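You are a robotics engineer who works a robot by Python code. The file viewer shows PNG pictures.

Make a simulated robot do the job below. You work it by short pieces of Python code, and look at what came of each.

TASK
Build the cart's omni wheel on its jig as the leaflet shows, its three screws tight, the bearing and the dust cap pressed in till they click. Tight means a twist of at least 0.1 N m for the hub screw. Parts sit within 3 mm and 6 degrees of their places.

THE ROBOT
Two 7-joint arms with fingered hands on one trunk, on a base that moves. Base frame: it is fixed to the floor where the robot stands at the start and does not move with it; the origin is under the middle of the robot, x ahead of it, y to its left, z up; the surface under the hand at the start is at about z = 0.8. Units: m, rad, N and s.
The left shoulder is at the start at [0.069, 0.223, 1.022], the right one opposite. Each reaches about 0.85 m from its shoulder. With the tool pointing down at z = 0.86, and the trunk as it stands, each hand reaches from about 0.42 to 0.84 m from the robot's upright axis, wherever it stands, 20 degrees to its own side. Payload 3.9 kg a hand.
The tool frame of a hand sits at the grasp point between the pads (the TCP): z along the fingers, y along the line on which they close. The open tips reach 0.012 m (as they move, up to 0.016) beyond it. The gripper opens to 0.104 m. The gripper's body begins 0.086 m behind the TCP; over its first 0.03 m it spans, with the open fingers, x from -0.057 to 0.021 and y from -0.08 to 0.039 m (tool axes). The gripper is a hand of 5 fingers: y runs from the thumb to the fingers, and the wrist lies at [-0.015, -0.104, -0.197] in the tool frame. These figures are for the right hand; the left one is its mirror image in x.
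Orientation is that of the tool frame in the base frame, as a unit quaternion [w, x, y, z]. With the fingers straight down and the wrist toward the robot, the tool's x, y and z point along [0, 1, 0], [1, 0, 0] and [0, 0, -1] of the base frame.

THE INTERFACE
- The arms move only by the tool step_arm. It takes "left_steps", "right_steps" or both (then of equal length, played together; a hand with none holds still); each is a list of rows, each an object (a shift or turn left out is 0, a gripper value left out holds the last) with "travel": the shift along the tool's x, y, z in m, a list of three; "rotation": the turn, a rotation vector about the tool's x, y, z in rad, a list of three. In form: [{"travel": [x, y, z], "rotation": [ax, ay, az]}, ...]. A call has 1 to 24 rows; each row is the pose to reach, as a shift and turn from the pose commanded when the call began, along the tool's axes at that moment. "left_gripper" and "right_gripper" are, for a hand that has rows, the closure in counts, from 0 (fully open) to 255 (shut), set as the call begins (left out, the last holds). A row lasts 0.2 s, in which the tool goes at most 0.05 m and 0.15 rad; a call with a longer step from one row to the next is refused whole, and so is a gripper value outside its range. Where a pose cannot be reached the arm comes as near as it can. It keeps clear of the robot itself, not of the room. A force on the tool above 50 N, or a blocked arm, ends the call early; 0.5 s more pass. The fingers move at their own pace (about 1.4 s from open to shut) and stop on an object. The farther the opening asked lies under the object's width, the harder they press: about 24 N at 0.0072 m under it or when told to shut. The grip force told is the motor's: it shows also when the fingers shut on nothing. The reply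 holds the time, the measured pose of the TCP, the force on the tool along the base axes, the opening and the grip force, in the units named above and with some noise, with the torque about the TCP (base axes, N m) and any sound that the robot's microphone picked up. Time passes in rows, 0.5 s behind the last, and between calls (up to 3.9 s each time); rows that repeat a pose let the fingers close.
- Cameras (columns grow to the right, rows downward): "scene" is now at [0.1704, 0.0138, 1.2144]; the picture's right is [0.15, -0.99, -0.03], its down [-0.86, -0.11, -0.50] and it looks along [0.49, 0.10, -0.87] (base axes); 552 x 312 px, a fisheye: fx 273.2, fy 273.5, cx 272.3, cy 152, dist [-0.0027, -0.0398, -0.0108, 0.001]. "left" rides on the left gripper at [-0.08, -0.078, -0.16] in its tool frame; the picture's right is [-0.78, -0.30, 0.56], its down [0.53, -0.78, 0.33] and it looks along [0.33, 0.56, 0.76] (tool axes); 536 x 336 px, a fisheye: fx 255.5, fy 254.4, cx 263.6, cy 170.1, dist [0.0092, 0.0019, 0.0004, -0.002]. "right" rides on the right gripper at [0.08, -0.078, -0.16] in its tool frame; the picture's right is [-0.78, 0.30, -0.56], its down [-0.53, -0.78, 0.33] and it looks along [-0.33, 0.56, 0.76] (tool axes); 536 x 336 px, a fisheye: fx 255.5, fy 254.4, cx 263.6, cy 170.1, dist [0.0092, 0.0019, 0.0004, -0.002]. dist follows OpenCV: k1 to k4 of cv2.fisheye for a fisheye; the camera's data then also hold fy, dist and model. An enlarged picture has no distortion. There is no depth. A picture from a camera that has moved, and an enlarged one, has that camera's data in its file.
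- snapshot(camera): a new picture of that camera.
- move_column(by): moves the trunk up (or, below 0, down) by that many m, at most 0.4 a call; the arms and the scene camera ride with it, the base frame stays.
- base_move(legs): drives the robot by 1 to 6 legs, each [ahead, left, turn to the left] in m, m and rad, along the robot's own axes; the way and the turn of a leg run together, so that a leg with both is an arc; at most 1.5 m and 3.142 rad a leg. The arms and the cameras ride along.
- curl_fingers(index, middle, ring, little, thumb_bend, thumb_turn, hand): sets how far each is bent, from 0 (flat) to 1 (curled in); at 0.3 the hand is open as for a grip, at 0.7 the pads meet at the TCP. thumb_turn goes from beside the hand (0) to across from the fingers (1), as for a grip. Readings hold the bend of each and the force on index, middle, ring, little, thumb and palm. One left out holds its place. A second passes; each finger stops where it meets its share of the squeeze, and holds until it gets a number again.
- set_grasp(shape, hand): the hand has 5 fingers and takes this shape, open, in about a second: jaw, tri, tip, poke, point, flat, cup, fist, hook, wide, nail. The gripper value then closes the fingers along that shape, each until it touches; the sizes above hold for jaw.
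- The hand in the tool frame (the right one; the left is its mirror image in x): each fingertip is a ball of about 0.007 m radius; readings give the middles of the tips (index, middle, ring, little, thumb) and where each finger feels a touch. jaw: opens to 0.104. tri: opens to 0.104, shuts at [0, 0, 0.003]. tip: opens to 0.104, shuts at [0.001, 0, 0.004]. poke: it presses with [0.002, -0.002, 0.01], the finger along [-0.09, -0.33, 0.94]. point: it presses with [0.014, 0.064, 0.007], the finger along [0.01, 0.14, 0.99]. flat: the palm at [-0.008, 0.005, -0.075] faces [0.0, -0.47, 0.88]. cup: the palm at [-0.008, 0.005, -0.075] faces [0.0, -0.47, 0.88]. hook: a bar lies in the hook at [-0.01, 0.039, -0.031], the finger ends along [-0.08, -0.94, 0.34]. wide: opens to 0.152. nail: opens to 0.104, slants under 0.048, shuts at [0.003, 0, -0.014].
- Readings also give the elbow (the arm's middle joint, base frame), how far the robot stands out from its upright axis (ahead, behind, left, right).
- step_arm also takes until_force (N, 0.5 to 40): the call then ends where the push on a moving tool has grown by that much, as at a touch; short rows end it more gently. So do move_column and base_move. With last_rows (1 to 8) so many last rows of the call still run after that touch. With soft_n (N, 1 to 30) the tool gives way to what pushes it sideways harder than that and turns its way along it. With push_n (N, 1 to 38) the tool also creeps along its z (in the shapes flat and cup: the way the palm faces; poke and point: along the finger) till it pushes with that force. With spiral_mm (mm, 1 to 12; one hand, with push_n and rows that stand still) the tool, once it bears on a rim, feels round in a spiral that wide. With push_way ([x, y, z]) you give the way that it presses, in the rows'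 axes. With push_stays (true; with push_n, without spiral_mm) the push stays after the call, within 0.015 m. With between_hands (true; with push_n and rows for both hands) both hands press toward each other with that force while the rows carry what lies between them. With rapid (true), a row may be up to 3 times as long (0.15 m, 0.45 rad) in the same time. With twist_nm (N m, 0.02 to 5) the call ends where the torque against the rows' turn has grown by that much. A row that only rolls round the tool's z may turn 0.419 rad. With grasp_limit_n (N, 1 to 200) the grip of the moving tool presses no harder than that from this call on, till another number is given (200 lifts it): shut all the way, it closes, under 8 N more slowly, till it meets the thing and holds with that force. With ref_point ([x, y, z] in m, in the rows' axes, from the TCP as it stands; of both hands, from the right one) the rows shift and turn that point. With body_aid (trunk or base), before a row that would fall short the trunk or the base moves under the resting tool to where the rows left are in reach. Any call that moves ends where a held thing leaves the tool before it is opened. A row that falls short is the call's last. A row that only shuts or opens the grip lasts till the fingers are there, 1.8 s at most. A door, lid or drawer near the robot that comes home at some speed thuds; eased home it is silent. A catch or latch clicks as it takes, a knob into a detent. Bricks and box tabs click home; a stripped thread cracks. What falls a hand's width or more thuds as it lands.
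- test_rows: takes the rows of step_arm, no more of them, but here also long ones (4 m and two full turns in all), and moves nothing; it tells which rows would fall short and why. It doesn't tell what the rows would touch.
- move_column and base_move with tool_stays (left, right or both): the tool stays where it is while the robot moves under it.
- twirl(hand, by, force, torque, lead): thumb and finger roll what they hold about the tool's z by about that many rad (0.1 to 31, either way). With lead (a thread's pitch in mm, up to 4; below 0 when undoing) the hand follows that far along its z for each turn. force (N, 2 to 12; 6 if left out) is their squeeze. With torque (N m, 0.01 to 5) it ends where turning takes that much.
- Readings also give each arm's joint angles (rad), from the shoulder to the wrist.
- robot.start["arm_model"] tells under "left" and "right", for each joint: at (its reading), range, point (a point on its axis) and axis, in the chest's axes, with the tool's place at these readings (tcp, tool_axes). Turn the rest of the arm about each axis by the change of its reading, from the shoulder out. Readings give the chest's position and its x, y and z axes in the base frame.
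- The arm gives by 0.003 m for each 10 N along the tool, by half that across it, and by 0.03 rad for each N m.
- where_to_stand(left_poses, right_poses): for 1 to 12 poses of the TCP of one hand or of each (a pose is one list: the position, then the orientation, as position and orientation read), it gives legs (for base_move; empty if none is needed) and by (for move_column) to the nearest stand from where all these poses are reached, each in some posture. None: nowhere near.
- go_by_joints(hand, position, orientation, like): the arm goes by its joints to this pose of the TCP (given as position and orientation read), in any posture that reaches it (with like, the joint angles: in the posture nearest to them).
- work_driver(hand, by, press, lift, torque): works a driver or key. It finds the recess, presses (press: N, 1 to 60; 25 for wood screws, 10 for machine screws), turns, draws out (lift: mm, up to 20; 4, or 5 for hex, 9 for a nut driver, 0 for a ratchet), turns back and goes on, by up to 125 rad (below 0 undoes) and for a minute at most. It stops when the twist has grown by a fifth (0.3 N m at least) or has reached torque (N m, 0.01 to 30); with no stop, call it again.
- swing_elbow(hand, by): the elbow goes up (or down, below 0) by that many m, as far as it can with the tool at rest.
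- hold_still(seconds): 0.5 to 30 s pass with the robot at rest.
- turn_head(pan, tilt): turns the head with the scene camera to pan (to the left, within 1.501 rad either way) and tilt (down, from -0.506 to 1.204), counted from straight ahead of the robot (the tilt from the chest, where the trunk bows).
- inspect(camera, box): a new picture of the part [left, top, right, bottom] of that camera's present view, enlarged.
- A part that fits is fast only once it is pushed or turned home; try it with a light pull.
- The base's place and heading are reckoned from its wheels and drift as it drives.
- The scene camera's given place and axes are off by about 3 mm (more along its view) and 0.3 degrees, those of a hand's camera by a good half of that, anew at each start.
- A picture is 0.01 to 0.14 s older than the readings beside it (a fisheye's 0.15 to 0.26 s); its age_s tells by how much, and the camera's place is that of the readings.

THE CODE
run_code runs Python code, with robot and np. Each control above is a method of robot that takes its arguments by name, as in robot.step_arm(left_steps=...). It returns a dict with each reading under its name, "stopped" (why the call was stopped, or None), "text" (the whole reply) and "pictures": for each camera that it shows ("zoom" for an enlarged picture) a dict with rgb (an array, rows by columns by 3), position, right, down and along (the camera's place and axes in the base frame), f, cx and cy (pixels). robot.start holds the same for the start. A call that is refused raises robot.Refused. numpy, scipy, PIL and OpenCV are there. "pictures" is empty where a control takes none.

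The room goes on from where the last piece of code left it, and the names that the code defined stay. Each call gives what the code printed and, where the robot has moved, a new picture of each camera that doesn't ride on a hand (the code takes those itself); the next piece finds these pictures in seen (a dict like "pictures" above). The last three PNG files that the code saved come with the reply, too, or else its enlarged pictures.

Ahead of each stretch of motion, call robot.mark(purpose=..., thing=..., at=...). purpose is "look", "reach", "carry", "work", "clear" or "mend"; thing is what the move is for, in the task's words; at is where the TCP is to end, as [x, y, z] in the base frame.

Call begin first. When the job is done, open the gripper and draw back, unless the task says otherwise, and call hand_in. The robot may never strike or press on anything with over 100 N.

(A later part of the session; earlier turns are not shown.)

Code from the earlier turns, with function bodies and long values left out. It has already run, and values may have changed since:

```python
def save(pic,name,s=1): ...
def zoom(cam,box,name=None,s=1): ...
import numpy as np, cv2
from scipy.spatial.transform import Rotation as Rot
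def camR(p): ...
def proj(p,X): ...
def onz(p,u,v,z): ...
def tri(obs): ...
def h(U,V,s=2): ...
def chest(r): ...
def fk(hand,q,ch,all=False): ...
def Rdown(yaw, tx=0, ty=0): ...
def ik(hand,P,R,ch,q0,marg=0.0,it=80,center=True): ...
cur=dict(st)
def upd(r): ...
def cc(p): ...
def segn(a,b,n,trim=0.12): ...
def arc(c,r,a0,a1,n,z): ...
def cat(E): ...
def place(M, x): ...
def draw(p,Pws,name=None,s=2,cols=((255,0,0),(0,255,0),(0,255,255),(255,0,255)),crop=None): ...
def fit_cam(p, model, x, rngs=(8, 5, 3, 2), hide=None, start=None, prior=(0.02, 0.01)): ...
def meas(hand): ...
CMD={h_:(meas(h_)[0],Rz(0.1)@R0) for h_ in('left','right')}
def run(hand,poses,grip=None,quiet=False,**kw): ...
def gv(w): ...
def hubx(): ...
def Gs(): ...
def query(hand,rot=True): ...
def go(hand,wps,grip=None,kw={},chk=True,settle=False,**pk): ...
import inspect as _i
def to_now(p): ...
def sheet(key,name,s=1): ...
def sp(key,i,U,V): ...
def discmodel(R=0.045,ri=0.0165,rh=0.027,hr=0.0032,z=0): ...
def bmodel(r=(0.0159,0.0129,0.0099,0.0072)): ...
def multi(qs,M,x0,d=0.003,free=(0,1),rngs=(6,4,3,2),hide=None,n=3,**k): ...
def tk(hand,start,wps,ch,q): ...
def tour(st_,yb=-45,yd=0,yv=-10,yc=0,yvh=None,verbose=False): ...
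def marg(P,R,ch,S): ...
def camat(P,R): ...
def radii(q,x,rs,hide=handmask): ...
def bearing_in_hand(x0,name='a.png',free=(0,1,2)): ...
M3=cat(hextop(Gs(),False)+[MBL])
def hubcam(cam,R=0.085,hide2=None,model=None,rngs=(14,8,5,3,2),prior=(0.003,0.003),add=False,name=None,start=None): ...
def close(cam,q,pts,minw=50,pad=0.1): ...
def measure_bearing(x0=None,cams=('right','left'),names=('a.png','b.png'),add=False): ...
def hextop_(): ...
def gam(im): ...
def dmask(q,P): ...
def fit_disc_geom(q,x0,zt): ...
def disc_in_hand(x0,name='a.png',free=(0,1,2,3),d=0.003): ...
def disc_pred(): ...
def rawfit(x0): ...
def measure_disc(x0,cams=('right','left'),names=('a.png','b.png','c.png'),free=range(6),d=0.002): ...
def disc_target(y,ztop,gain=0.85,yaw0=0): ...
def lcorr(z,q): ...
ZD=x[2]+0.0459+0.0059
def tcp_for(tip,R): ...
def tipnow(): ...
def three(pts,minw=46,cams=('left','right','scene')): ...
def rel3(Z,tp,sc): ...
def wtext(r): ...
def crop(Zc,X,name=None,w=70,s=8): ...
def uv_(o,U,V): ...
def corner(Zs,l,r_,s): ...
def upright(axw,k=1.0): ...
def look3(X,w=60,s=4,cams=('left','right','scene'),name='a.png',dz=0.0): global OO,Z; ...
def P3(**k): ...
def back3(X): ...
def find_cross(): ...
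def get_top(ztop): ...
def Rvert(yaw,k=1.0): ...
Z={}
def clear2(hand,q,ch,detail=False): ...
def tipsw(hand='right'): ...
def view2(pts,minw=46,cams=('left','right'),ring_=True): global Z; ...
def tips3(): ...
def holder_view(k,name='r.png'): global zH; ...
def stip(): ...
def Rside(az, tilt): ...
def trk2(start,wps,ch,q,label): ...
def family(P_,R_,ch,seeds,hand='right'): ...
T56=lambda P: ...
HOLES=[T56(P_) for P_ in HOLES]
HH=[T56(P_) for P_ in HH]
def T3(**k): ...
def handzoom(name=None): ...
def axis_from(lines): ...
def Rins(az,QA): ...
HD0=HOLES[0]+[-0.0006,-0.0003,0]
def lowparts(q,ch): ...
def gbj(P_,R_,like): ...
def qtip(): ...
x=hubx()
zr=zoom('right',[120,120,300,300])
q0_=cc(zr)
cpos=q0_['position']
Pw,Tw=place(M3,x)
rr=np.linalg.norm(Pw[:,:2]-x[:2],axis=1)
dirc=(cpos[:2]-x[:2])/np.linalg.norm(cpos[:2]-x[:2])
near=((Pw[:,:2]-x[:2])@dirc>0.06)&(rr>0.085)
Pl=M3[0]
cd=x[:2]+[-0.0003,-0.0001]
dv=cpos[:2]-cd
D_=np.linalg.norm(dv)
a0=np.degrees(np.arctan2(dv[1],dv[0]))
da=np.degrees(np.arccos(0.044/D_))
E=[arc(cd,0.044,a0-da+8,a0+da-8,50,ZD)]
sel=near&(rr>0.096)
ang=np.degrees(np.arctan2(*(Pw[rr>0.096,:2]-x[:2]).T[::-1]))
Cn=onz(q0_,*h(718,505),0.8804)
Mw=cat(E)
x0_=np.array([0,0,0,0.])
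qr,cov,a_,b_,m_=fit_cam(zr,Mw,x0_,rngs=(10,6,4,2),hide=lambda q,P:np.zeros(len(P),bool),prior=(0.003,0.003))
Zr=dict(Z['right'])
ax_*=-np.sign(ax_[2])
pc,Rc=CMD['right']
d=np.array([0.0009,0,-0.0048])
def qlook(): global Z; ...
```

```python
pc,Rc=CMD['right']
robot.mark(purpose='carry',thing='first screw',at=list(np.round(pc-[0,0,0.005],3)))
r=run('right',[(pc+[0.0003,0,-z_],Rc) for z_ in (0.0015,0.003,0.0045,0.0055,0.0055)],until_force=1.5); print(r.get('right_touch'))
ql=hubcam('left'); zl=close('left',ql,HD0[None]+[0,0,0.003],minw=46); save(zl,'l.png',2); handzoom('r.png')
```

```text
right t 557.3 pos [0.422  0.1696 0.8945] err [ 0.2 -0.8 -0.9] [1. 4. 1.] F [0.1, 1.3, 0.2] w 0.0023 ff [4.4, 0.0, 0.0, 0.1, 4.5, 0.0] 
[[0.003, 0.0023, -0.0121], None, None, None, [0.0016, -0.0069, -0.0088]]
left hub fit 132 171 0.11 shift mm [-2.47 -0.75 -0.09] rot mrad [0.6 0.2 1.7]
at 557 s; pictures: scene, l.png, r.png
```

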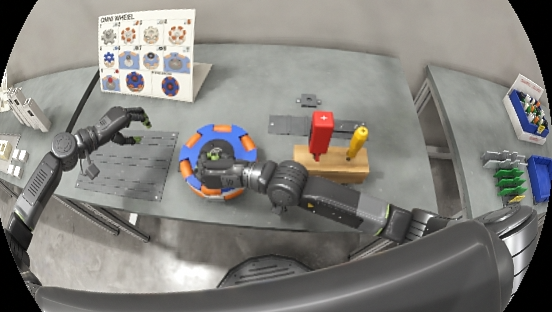

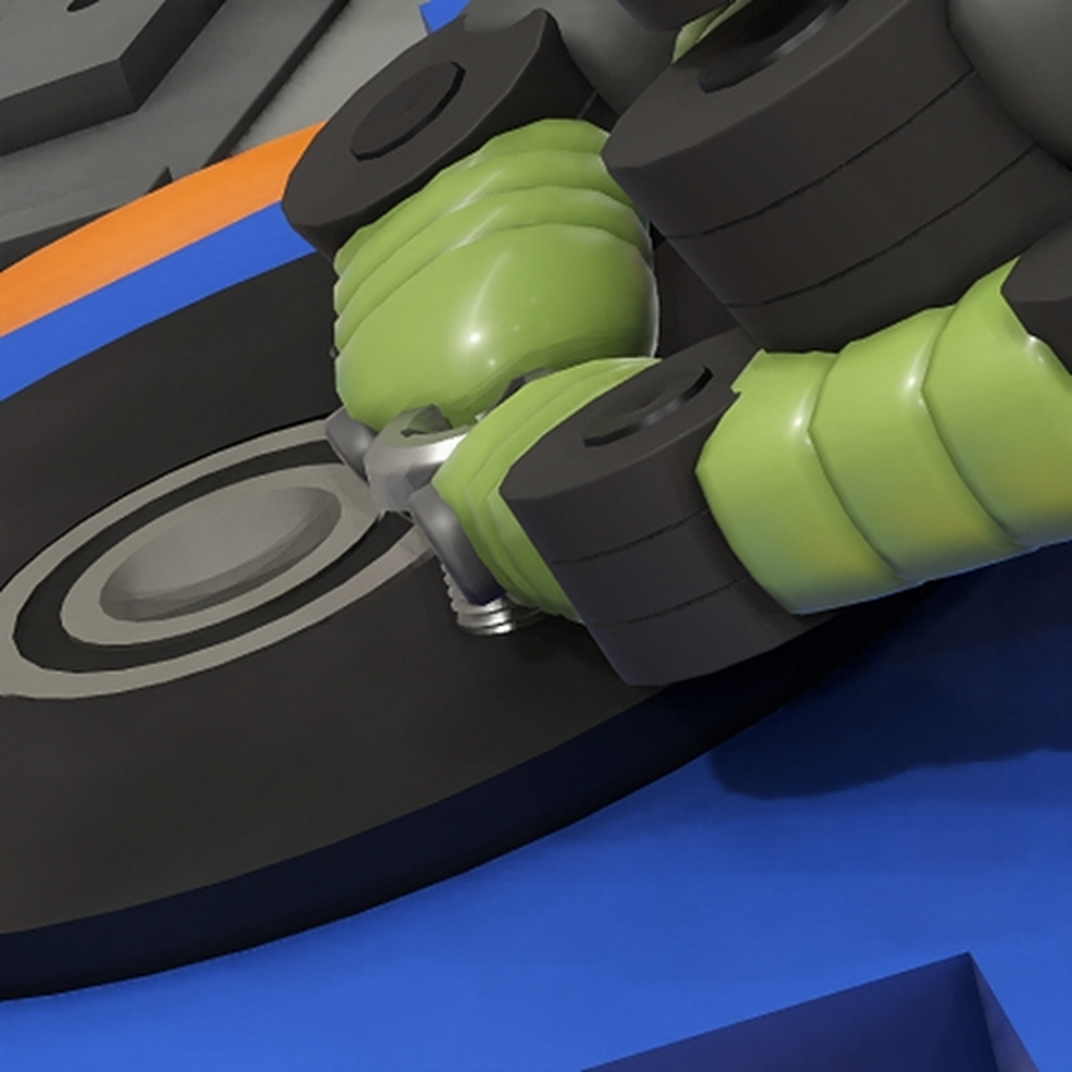

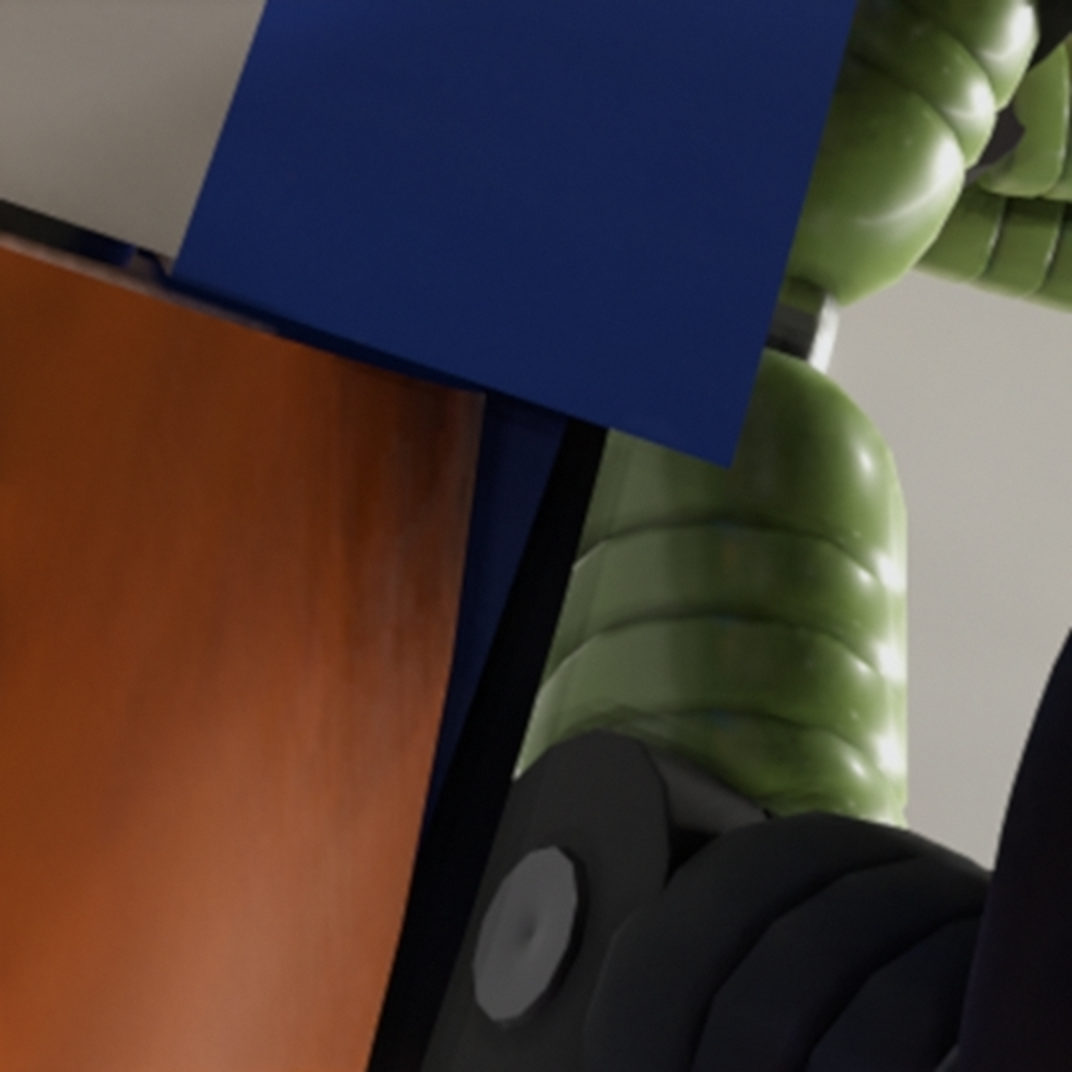

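```python
pc,Rc=CMD['right']
robot.mark(purpose='carry',thing='first screw',at=list(np.round(pc,3)))
p1=pc+[-0.001,0,-0.0007]
r=run('right',[(p1,Rc)],until_force=2.0)
robot.mark(purpose='clear',thing='first screw',at=list(np.round(p1+[0,0,0.03],3)))
r=run('right',[(p1,Rc)]*2,grip=gv(0.024))
zl=close('left',ql,HD0[None]+[0,0,0.003],minw=46); save(zl,'l.png',2); print(cur['right_fingertips'])
```

```text
right t 558.0 pos [0.4206 0.1703 0.8952] err [-0.2 -0.1  0.5] [1. 4. 1.] F [0.9, -0.2, 0.0] w 0.0023 ff [4.3, 0.0, 0.0, 0.1, 4.7, 0.0] 
right t 559.5 pos [0.4205 0.1703 0.8952] err [-0.3 -0.1  0.5] [1. 4. 1.] F [0.9, -0.1, 0.2] w 0.0237 ff [0.1, 0.0, 0.0, 0.1, 0.1, 0.0] 
[[0.0014, 0.0196, -0.013], [-0.0081, -0.0042, -0.0473], [-0.0252, -0.0077, -0.0567], [-0.0354, -0.0075, -0.0621], [0.0018, -0.0205, -0.015]]
at 560 s; pictures: scene, l.png
```

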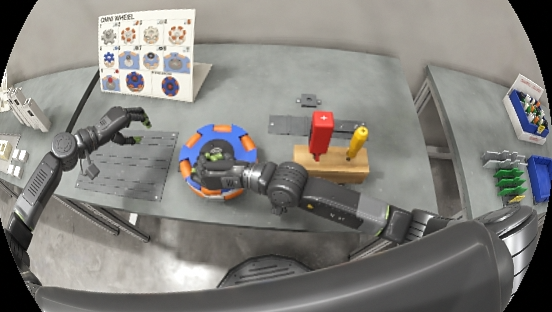

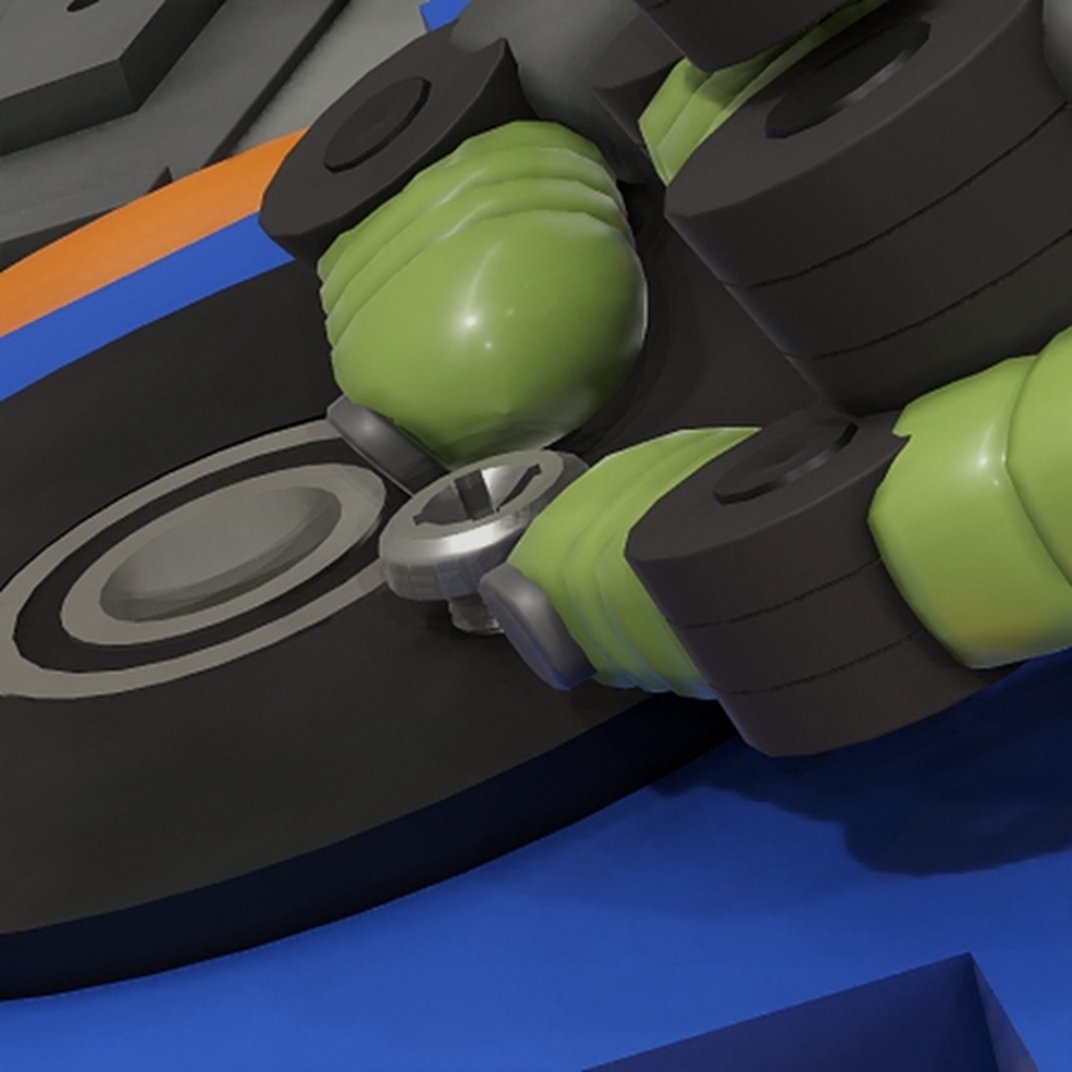

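```python
pc,Rc=CMD['right']; ch=chest(cur); qs=np.array(cur['right_joint angles']); R106=Rdown(106)
PN=np.array([0.0028,-0.0012,-0.0145])
def nailpos(P_,R_): return np.array(P_)-R_@PN
b1=nailpos(HH[1]+[0,0,0.0077],R106)
for zt_ in (1.05,1.10):
    wA=[(np.r_[pc[:2],zt_],Rc,0.05),(np.array([0.53,0.12,zt_]),Rdown(100,0,-15))]
    qa=trk2((pc,Rc),wA,ch,qs,'up%.2f'%zt_)
    qb=trk2(wA[-1][:2],[(np.array([0.57,-0.12,1.0]),R106),(b1+[0,0,0.06],R106),(b1,R106)],ch,qa,'screw')
qh=np.array([1.45,0.4,-1.55,1.5,-1.4,0.8,2.4]); qh,e,m=ik('right',wA[-1][0],wA[-1][1],ch,qh,it=20,center=False); print('high elbow',np.round(qh,2),fk('right',qh,ch,True)[2][3])
qb=trk2(wA[-1][:2],[(np.array([0.57,-0.12,1.0]),R106),(b1+[0,0,0.06],R106),(b1,R106)],ch,qh,'screw')
for k,yh in ((2,85),(2,135),(1,106),(1,120)):
    R2=Rdown(yh); hp=nailpos(HOLES[k]+[0,0,0.011],R2)
    trk2((b1,R106),[(b1+[0,0,0.03],R106),(b1+[0.02,0.04,0.13],R106),(np.array([0.52,0.06,0.95]),R2),(hp+[0,0,0.04],R2),(hp,R2)],ch,qb,'hole%d y%d'%(k,yh))
```

```text
up1.05     err 0.0000 marg 0.27 clear 28 fore [ 0.92  0.09 -0.56  1.49 -2.14  1.62  2.23] [ 0.33 -0.16  1.08]
   screw      err 0.0000 marg 0.14 clear 36 fore [ 0.74  0.48 -0.41  0.78 -1.9   1.63  1.27] [ 0.28 -0.29  1.06]
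   up1.10     err 0.0000 marg 0.27 clear 36 fore [ 1.01  0.05 -0.51  1.48 -2.12  1.71  2.28] [ 0.34 -0.15  1.1 ]
   screw      err 0.0000 marg 0.11 clear 46 fore [ 0.74  0.47 -0.38  0.78 -1.93  1.64  1.27] [ 0.28 -0.29  1.06]
high elbow [ 1.6   0.42 -1.52  1.48 -1.34  0.98  2.39] [ 0.3687 -0.2554  1.2728]
   screw      err 0.0000 marg 0.61 clear 81 fing [ 1.06  0.67 -1.47  0.78 -1.02  1.28  1.23] [ 0.3  -0.33  1.13]
   hole2 y85  err 0.0000 marg 0.06 clear 22 fore [ 1.31  0.43 -1.8   1.63 -1.7   0.62  2.92] [ 0.36 -0.26  1.18]
   hole2 y135 err 0.0000 marg 0.55 clear 31 fore [ 1.23  0.22 -1.6   1.19 -1.19  1.21  1.68] [ 0.36 -0.19  1.15]
   hole1 y106 err 0.0000 marg 0.63 clear 33 fore [ 1.24  0.23 -1.64  1.24 -1.29  0.89  2.17] [ 0.36 -0.19  1.16]
   hole1 y120 err 0.0000 marg 0.55 clear 36 fore [ 1.23  0.15 -1.6   1.08 -1.2   1.08  1.86] [ 0.36 -0.17  1.15]
at 560 s; pictures: none, as the robot has not moved
```

```python
robot.mark(purpose='clear',thing='first screw',at=[0.53,0.12,1.08])
wA=[(pc+[0,0,0.02],Rc,0.005),(np.r_[pc[:2],1.08],Rc,0.05),(np.array([0.53,0.10,1.08]),Rdown(100,0,-15))]
r=go('right',wA,vmax=0.04,start_slow=0.008,end_slow=0.02)
qs=np.array(cur['right_joint angles']); ch=chest(cur); print(qs,cur['right_elbow'],clear2('right',qs,ch,True))
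Pg=np.r_[b1[:2]+[0.01,0.01],0.95]
qg,e,m=ik('right',Pg,R106,ch,np.array([1.35,0.85,-1.5,1.1,-1.0,1.35,1.5]),it=20,center=False)
cl=min(clear2('right',qs+(qg-qs)*u,ch,True) for u in np.linspace(0,1,25)); print(cl,qg,e); assert cl[0]>0.03
robot.mark(purpose='reach',thing='second screw',at=list(np.round(b1,3)))
r=gbj(Pg,R106,qg)
```

```text
right t 563.0 pos [0.5313 0.1002 1.0799] err [ 1.3  0.2 -0.1] [-1.  2. -1.] F [0.1, 0.9, 0.0] w 0.0238 ff [0.0, 0.1, 0.0, 0.0, 0.0, 0.1] 
[ 1.033  0.22  -0.67   1.531 -1.957  1.567  2.314] [0.3417, -0.2037, 1.1098] (np.float64(0.0688098497662592), 'fore')
(np.float64(0.06331498237299403), 'fing') [ 1.3269  0.8393 -1.5221  1.1093 -0.9997  1.3716  1.5143] 2.3992046212468974e-16
right t 565.6 pos [ 0.5422 -0.1952  0.9504] err [-0.1 -0.5  0.4] [ 2.  2. -2.] F [0.1, 0.0, 0.3] w 0.0238 ff [0.0, 0.0, 0.1, 0.0, 0.1, 0.0] 
[1.333, 0.841, -1.531, 1.112, -0.991, 1.368, 1.515] [0.3, -0.3792, 1.2065]
at 566 s; pictures: scene
```

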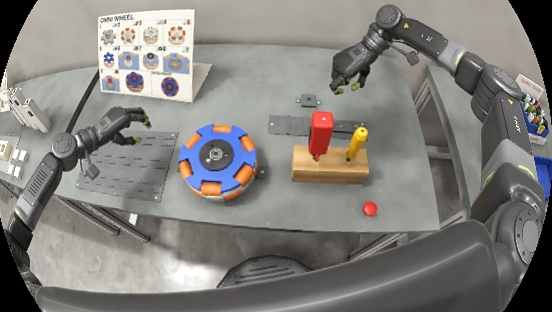

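```python
tg=b1+[0,0,0.011]
robot.mark(purpose='reach',thing='second screw',at=list(np.round(b1,3)))
r=go('right',[(tg+[0,0,0.04],R106,0.03),(tg,R106)],settle=True,vmax=0.034,start_slow=0.015,end_slow=0.006,acc=0.008); print(cur['right_fingertips'],cur['right_joint angles'])
ql=hubcam('left')
view2(np.vstack([tipsw(),HH[1]+[0,0,0.0092]]),minw=64,cams=('left','right','scene'))
```

```text
right t 567.5 pos [ 0.5301 -0.2036  0.8168] err [-2.2  1.1  0.3] [ 2.  2. -2.] F [-0.1, 0.1, 0.5] w 0.0238 ff [0.0, 0.0, 0.1, 0.0, 0.0, 0.0] 
[[0.0014, 0.0196, -0.013], [-0.0081, -0.0042, -0.0473], [-0.025, -0.0072, -0.0556], [-0.0354, -0.0075, -0.0621], [0.0018, -0.0205, -0.015]] [1.098, 0.71, -1.527, 0.848, -0.981, 1.253, 1.264]
left hub fit 151 180 0.07 shift mm [-2.15  0.53  0.24] rot mrad [0.7 0.6 2.6]
left [[450.0, 636.0], [438.0, 572.0], [452.0, 640.0]]
right [[632.0, 122.0], [389.0, 880.0], [402.0, 569.0]]
scene [[451.0, 649.0], [641.0, 579.0], [545.0, 637.0]]
at 568 s; pictures: scene, l.png, r.png, s.png
```

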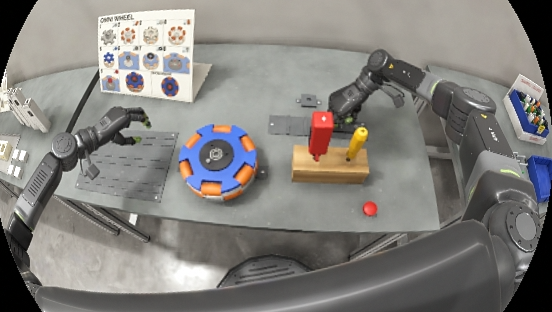

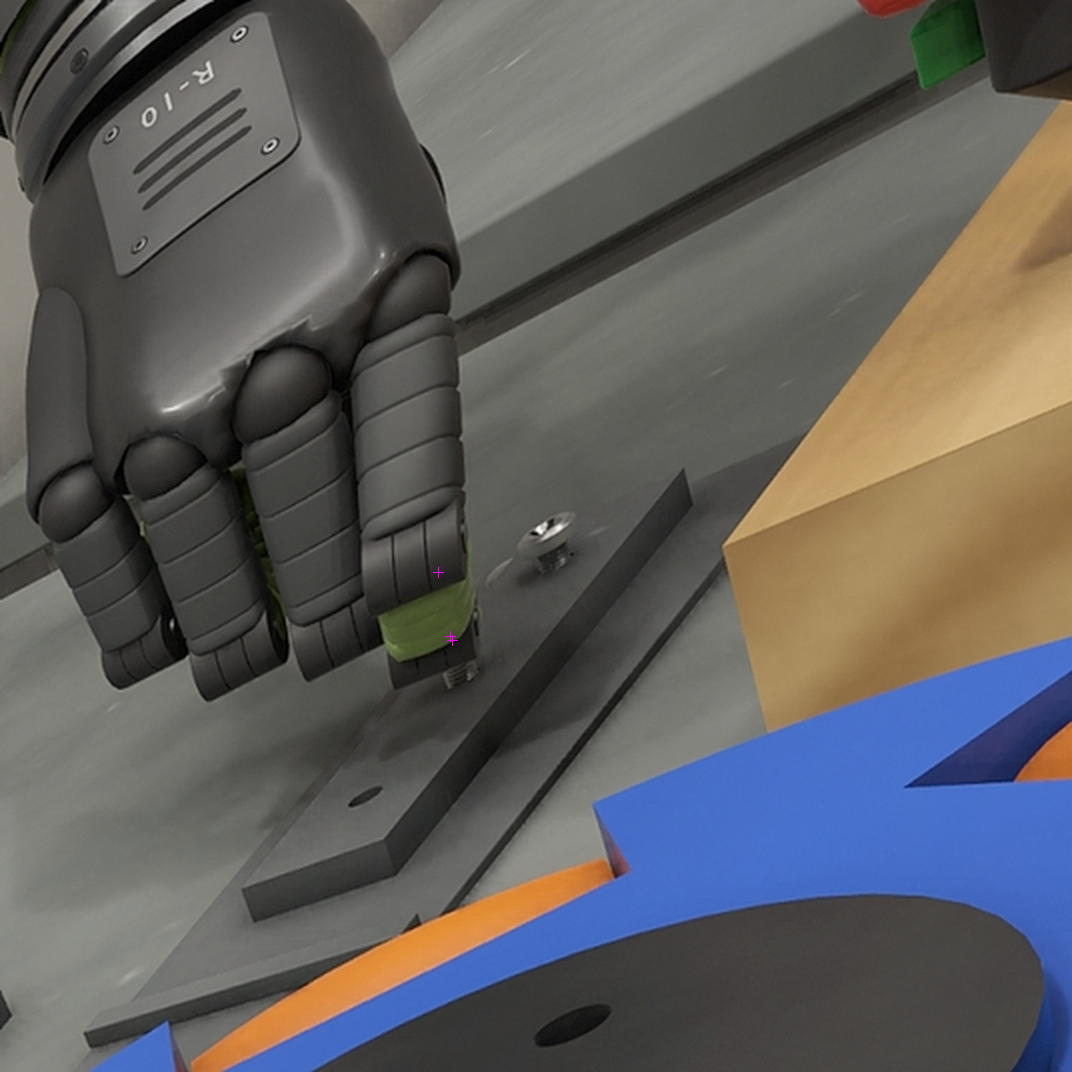

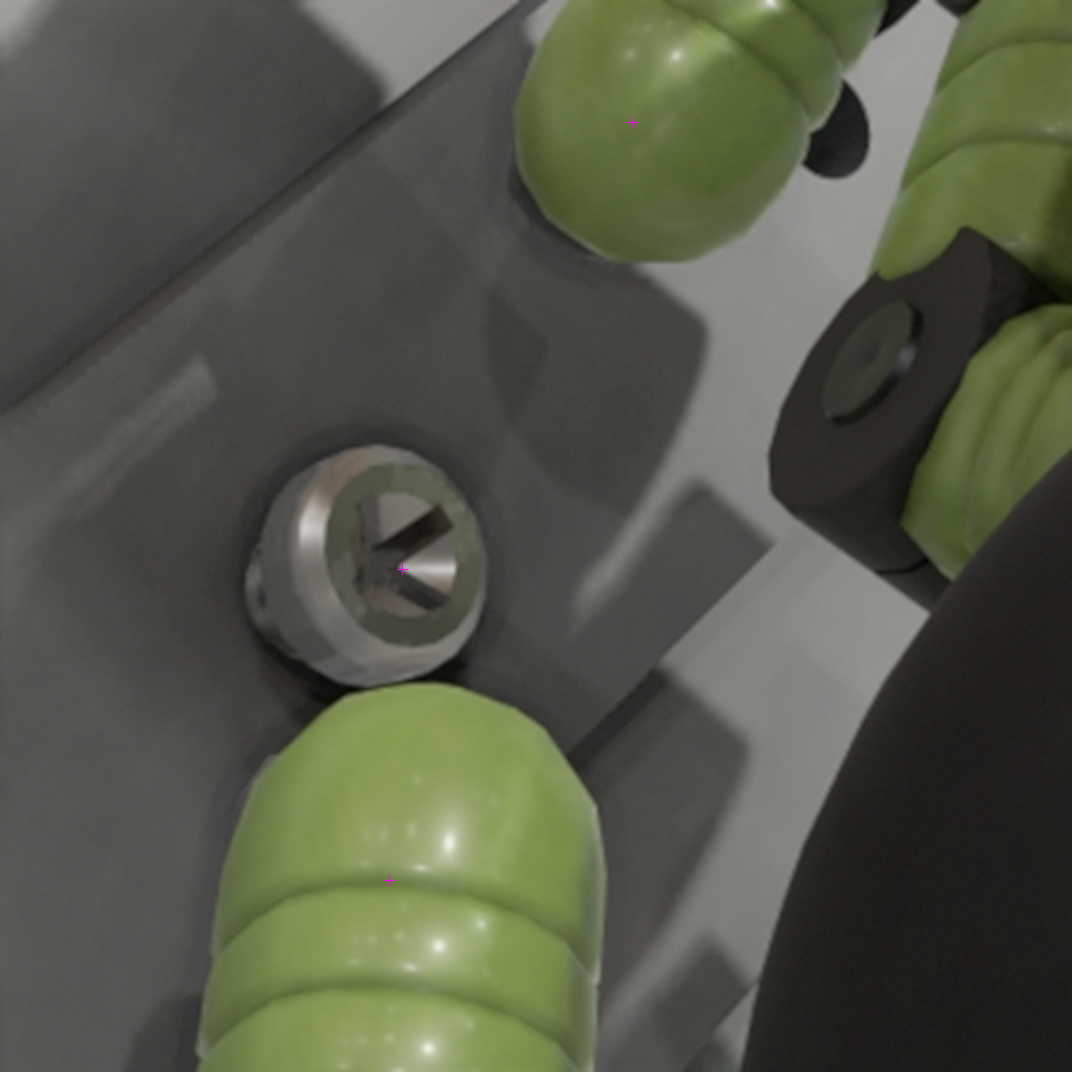

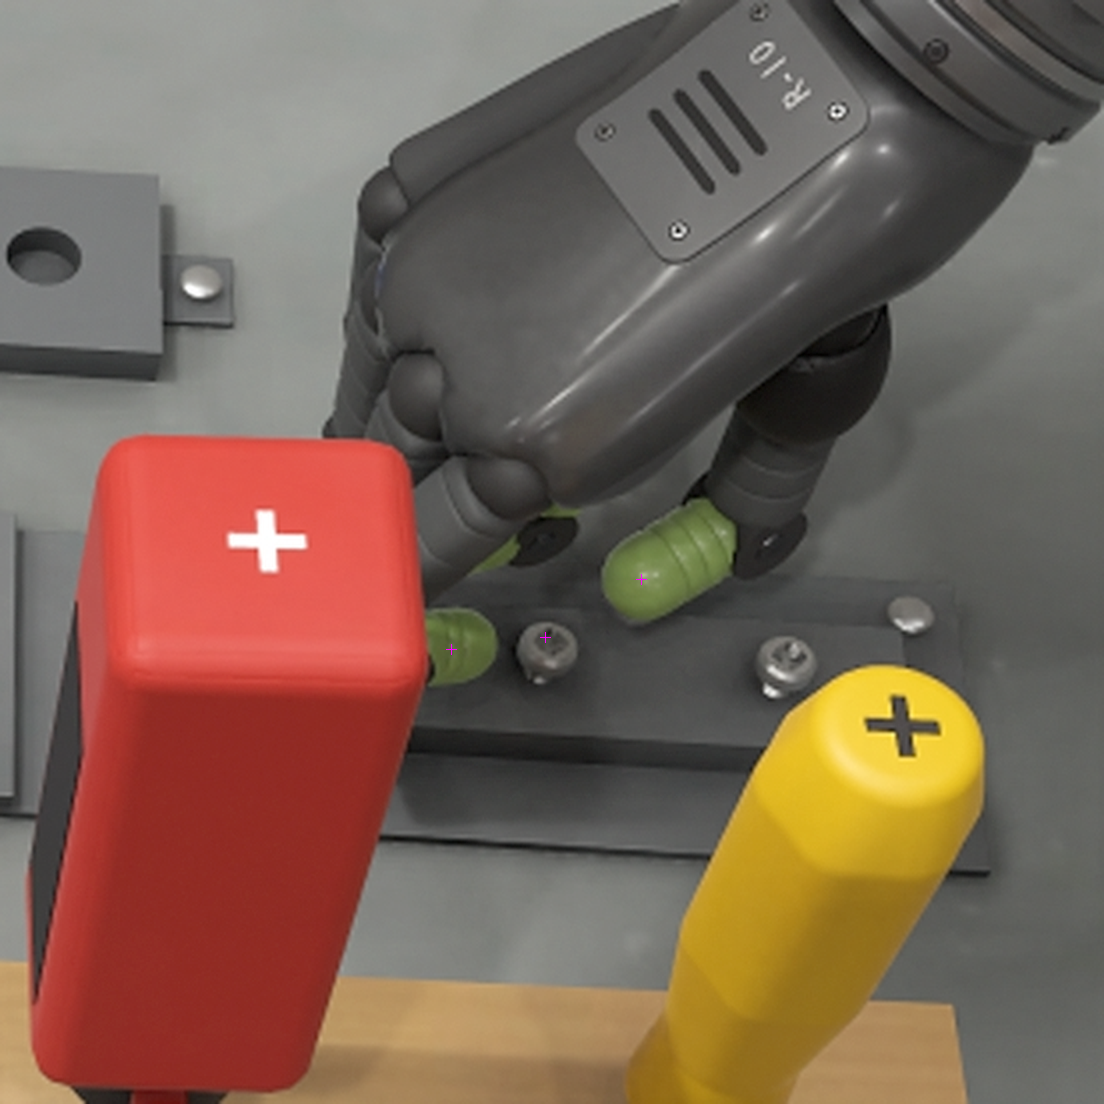

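```python
import inspect as _ins
ql=hubcam('left')
pts=np.vstack([tipsw(), HH[1]+[0,0,0.0092]])
print(pts)
view2(pts,minw=46,cams=('left','right','scene'))
print(cur['right_opening'] if 'right_opening' in cur else [k for k in cur])
```

```text
left hub fit 152 181 0.07 shift mm [-2.15  0.54  0.25] rot mrad [0.7 0.6 2.7]
[[ 0.5234 -0.1852  0.8298]
 [ 0.534  -0.2238  0.8318]
 [ 0.5299 -0.2067  0.8215]]
left [[473.0, 645.0], [456.0, 555.0], [475.0, 651.0]]
right [[633.0, 128.0], [390.0, 886.0], [403.0, 575.0]]
scene [[465.0, 638.0], [654.0, 568.0], [559.0, 626.0]]
['stopped', 'text', 'clock', 'left_position', 'left_orientation', 'left_ft_force', 'left_torque', 'left_grip_width', 'left_finger_force', 'left_shape', 'left_bend', 'left_finger forces', 'left_fingertips', 'left_joint angles', 'left_elbow', 'right_position', 'right_orientation', 'right_ft_force', 'right_torque', 'right_grip_width', 'right_finger_force', 'right_shape', 'right_bend', 'right_finger forces', 'right_fingertips', 'right_joint angles', 'right_elbow', 'trunk travel left (down, up)', 'robot x, y, heading', 'stands out', 'chest position', 'chest axes', 'head pan, tilt', 'pictures', 'arm_model', "left joints allow a turn about the tool's z of", 'left_mean force', 'left_touch', 'right_mean force', 'stopped in row 6 (left hand)', 'stopped in row 5 (left hand)', 'stopped in row 4 (left hand)', "right joints allow a turn about the tool's z of", 'right_touch', 'stopped in row 6 (right hand)', 'stopped in row 5 (right hand)', 'heard', 'stopped in row 9 (right hand)', 'stopped in row 12 (right hand)', 'turned', 'stopped in row 4 (right hand)']
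at 568 s; pictures: l.png, r.png, s.png
```

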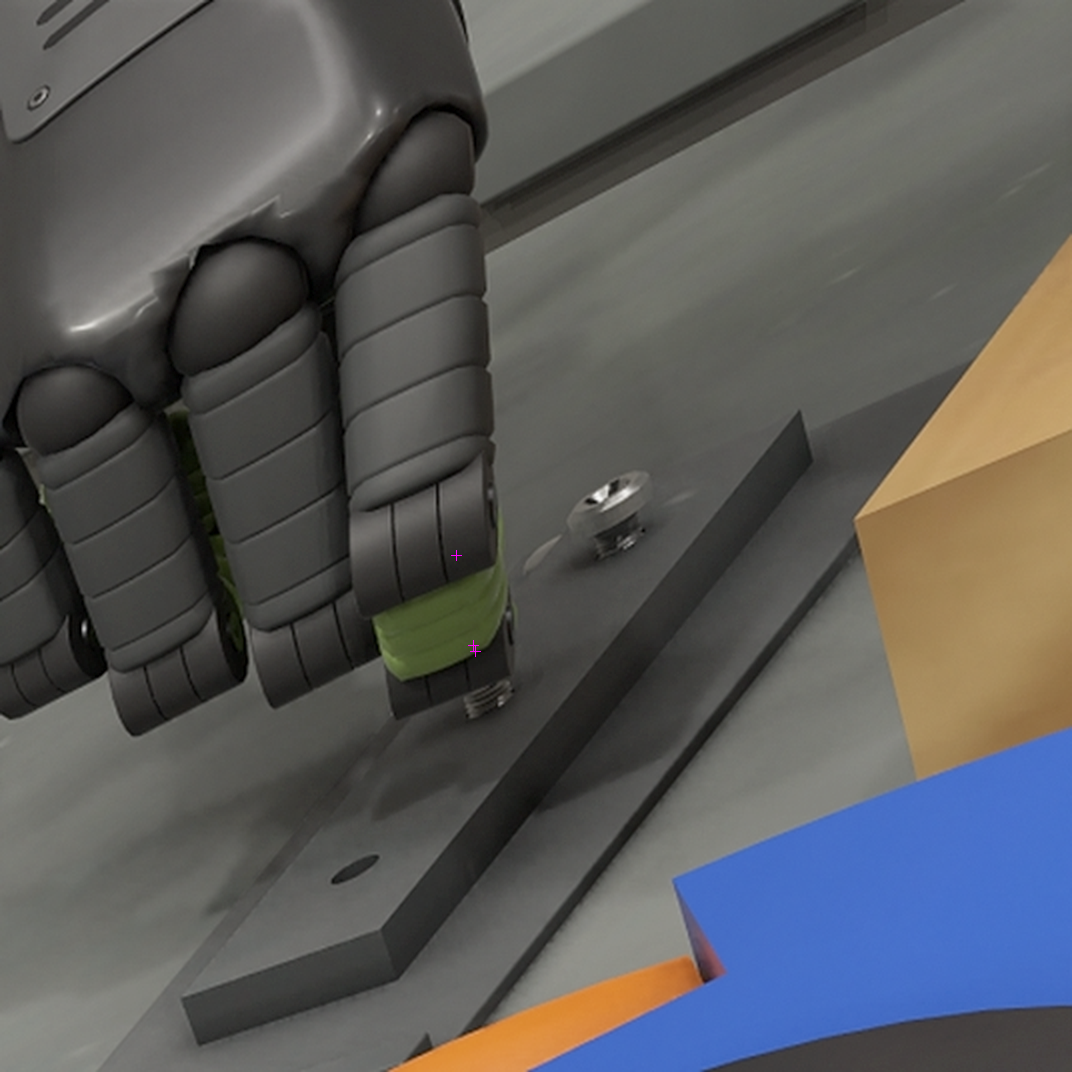

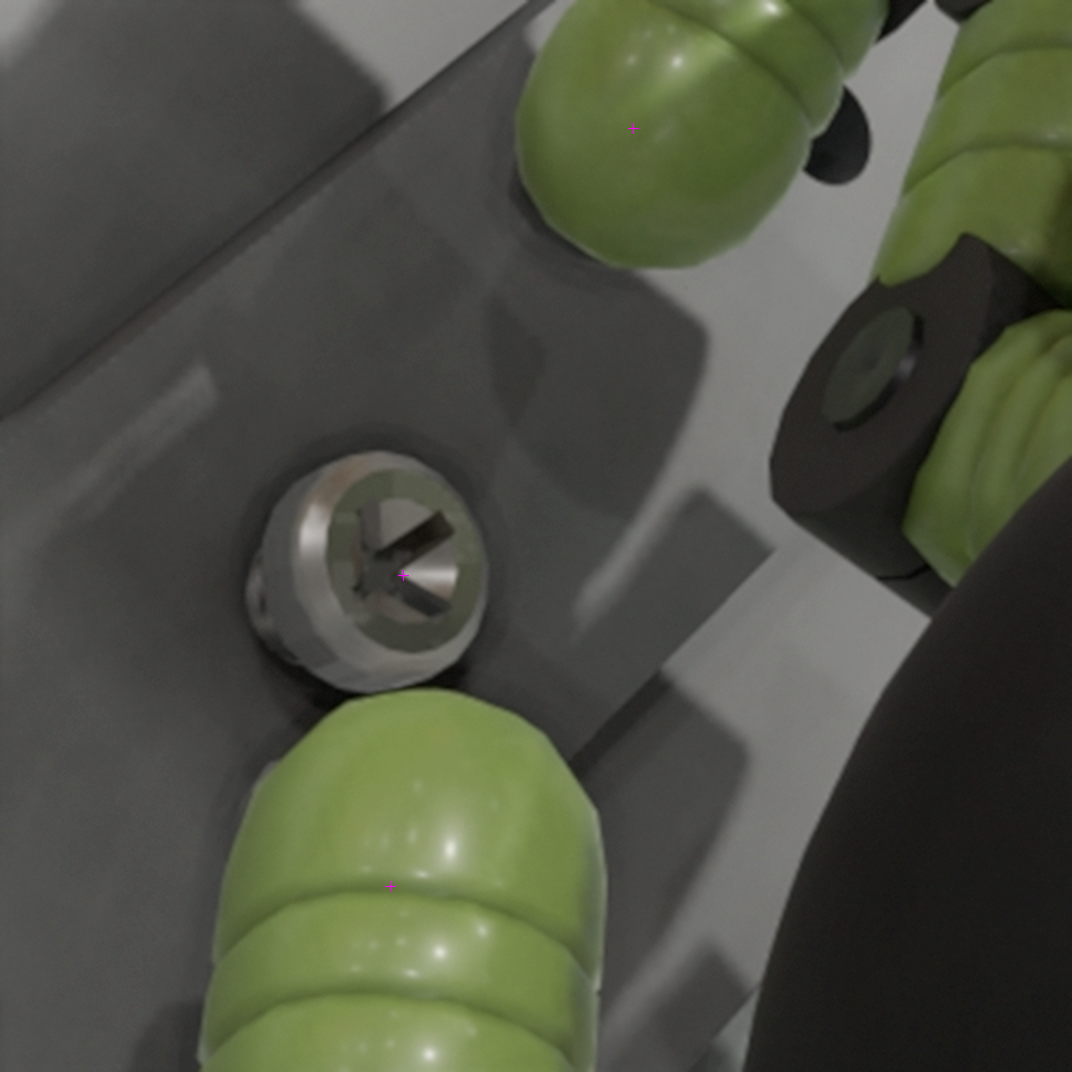

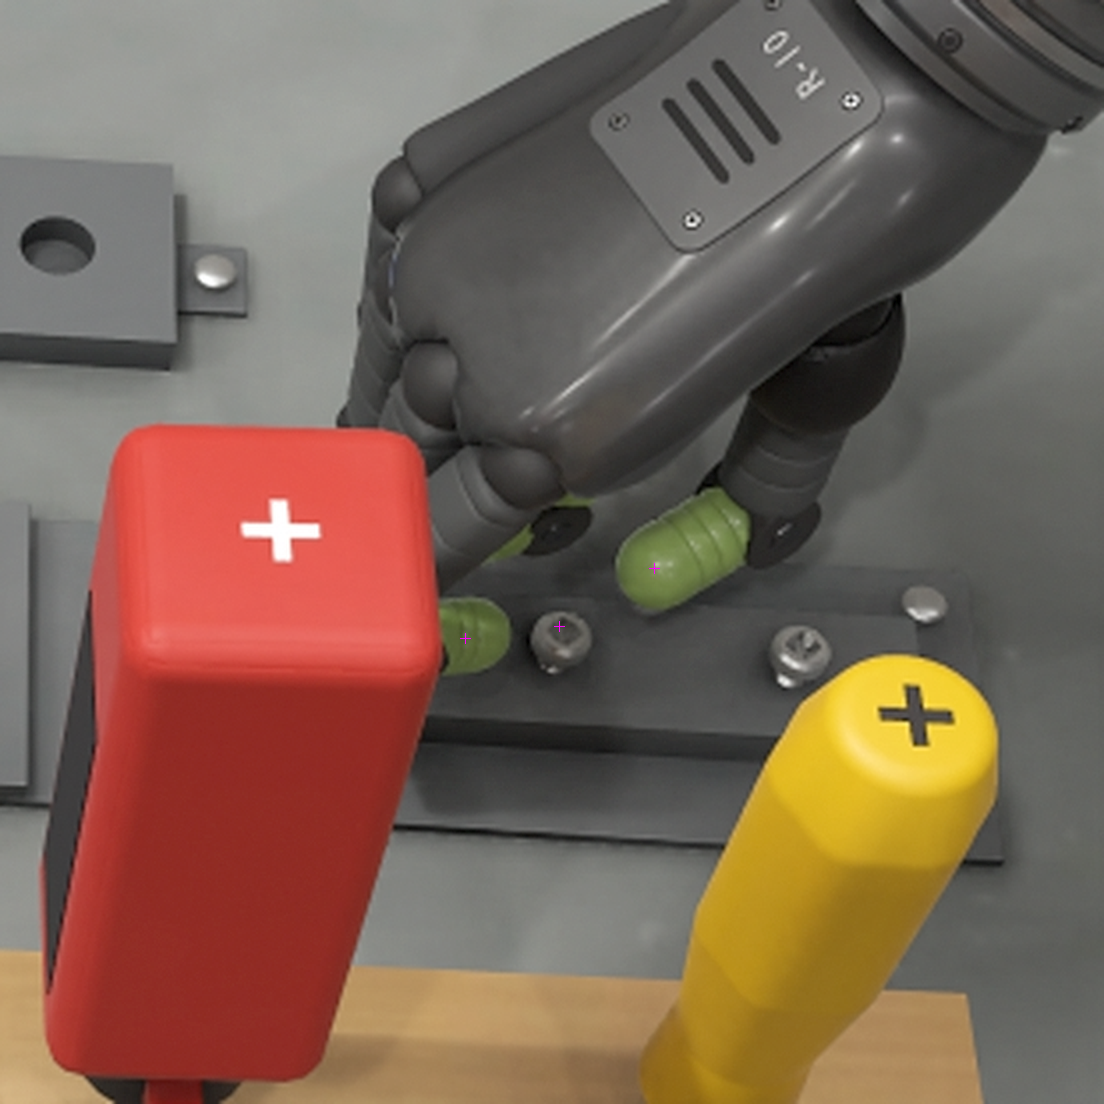

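```python
I=T3(right=(662,119),scene=(473,636)); Tm=T3(right=(410,882),scene=(654,573)); Hd=T3(right=(403,556),scene=(563,634))
Rr=CMD['right'][1]
mid=(I+Tm)/2
print('mid-head (tool axes mm)',np.round(Rr.T@(mid-Hd)*1000,1), 'world',np.round((mid-Hd)*1000,1))
print('idx',np.round(Rr.T@(I-Hd)*1000,1),'thumb',np.round(Rr.T@(Tm-Hd)*1000,1))
print(np.array(cur['right_fingertips']),cur['right_grip_width'])
p,R=meas('right'); print('head in tool',np.round(R.T@(Hd-p)*1000,1),'idx',np.round(R.T@(I-p)*1000,1),'th',np.round(R.T@(Tm-p)*1000,1))
```

```text
[ 0.5229 -0.1858  0.8323] [0.68 0.68]
[ 0.5339 -0.2234  0.8317] [0.77 0.77]
[ 0.5285 -0.2067  0.8221] [0.7 0.7]
mid-head (tool axes mm) [-0.5  2.  -9.9] world [-0.1  2.1  9.9]
idx [ -0.4  21.6 -10.1] thumb [ -0.6 -17.6  -9.6]
[[ 0.0014  0.0196 -0.013 ]
 [-0.0081 -0.0042 -0.0473]
 [-0.025  -0.0072 -0.0556]
 [-0.0354 -0.0075 -0.0621]
 [ 0.0018 -0.0205 -0.015 ]] 0.0238
head in tool [ 2.4 -2.5 -5.3] idx [  2.1  19.1 -15.4] th [  1.8 -20.1 -15. ]
at 568 s; pictures: none, as the robot has not moved
```

```python
Rr=CMD['right'][1]
tgt=CMD['right'][0]+Rr@np.array([-0.0005,-0.0013,0.0105])
robot.mark(purpose='reach',thing='second screw',at=[float(v) for v in tgt])
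r=go('right',[(tgt,Rr)],chk=False,vmax=0.006,start_slow=0.005,end_slow=0.003,kw=dict(until_force=3))
print(r['stopped'],r['right_ft_force'])
r=upd(robot.step_arm(right_steps=[{}]*4,push_n=3)); wtext(r)
pq,Rq=query('right'); print(pq,CMD['right'][0]); CMD['right']=(pq,Rr)
pts=np.vstack([tipsw(), HH[1]+[0,0,0.0092]])
view2(pts,minw=46,cams=('left','right','scene'))
```

```text
right t 568.6 pos [ 0.5334 -0.2047  0.8069] err [0.3 1.1 0.9] [ 2.  2. -2.] F [0.9, 0.4, 0.6] w 0.0238 ff [0.0, 0.0, 0.0, 0.0, 0.0, 0.0] 
None [0.9, 0.4, 0.6]
stopped: None
clock: 569.6
right_position: [0.5322, -0.2034, 0.8052]
right_orientation: [-0.001, -0.138, 0.99, 0.002]
right_ft_force: [0.7, -0.1, 2.4]
right_mean force: [-0.19, 0.2, 1.83]
right_torque: [0.01, 0.02, -0.05]
right_grip_width: 0.024
right_finger_force: 0.1
right_bend: [0.71, 0.93, 0.95, 0.96, 0.5, 1.0]
right_finger forces: [1.9, 0.0, 0.0, 0.1, 0.3, 0.1]
right_fingertips: [[0.0021, 0.0193, -0.0139], [-0.0081, -0.0042, -0.0473], [-0.025, -0.0072, -0.0556], [-0.0354, -0.0075, -0.0621], [0.0018, -0.0205, -0.015]]
right_touch: [[0.006, 0.0153, -0.0066], -, -, -, -]
right_joint angles: [1.079, 0.679, -1.522, 0.785, -0.976, 1.258, 1.225]
right joints allow a turn about the tool's z of: [1.047, -0.524]
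[ 0.5325 -0.2049  0.804 ] [ 0.5331 -0.2058  0.806 ]
left [[481.0, 646.0], [460.0, 562.0], [475.0, 584.0]]
right [[629.0, 125.0], [395.0, 881.0], [511.0, 493.0]]
scene [[471.0, 633.0], [654.0, 565.0], [576.0, 594.0]]
at 570 s; pictures: scene, l.png, r.png, s.png
```

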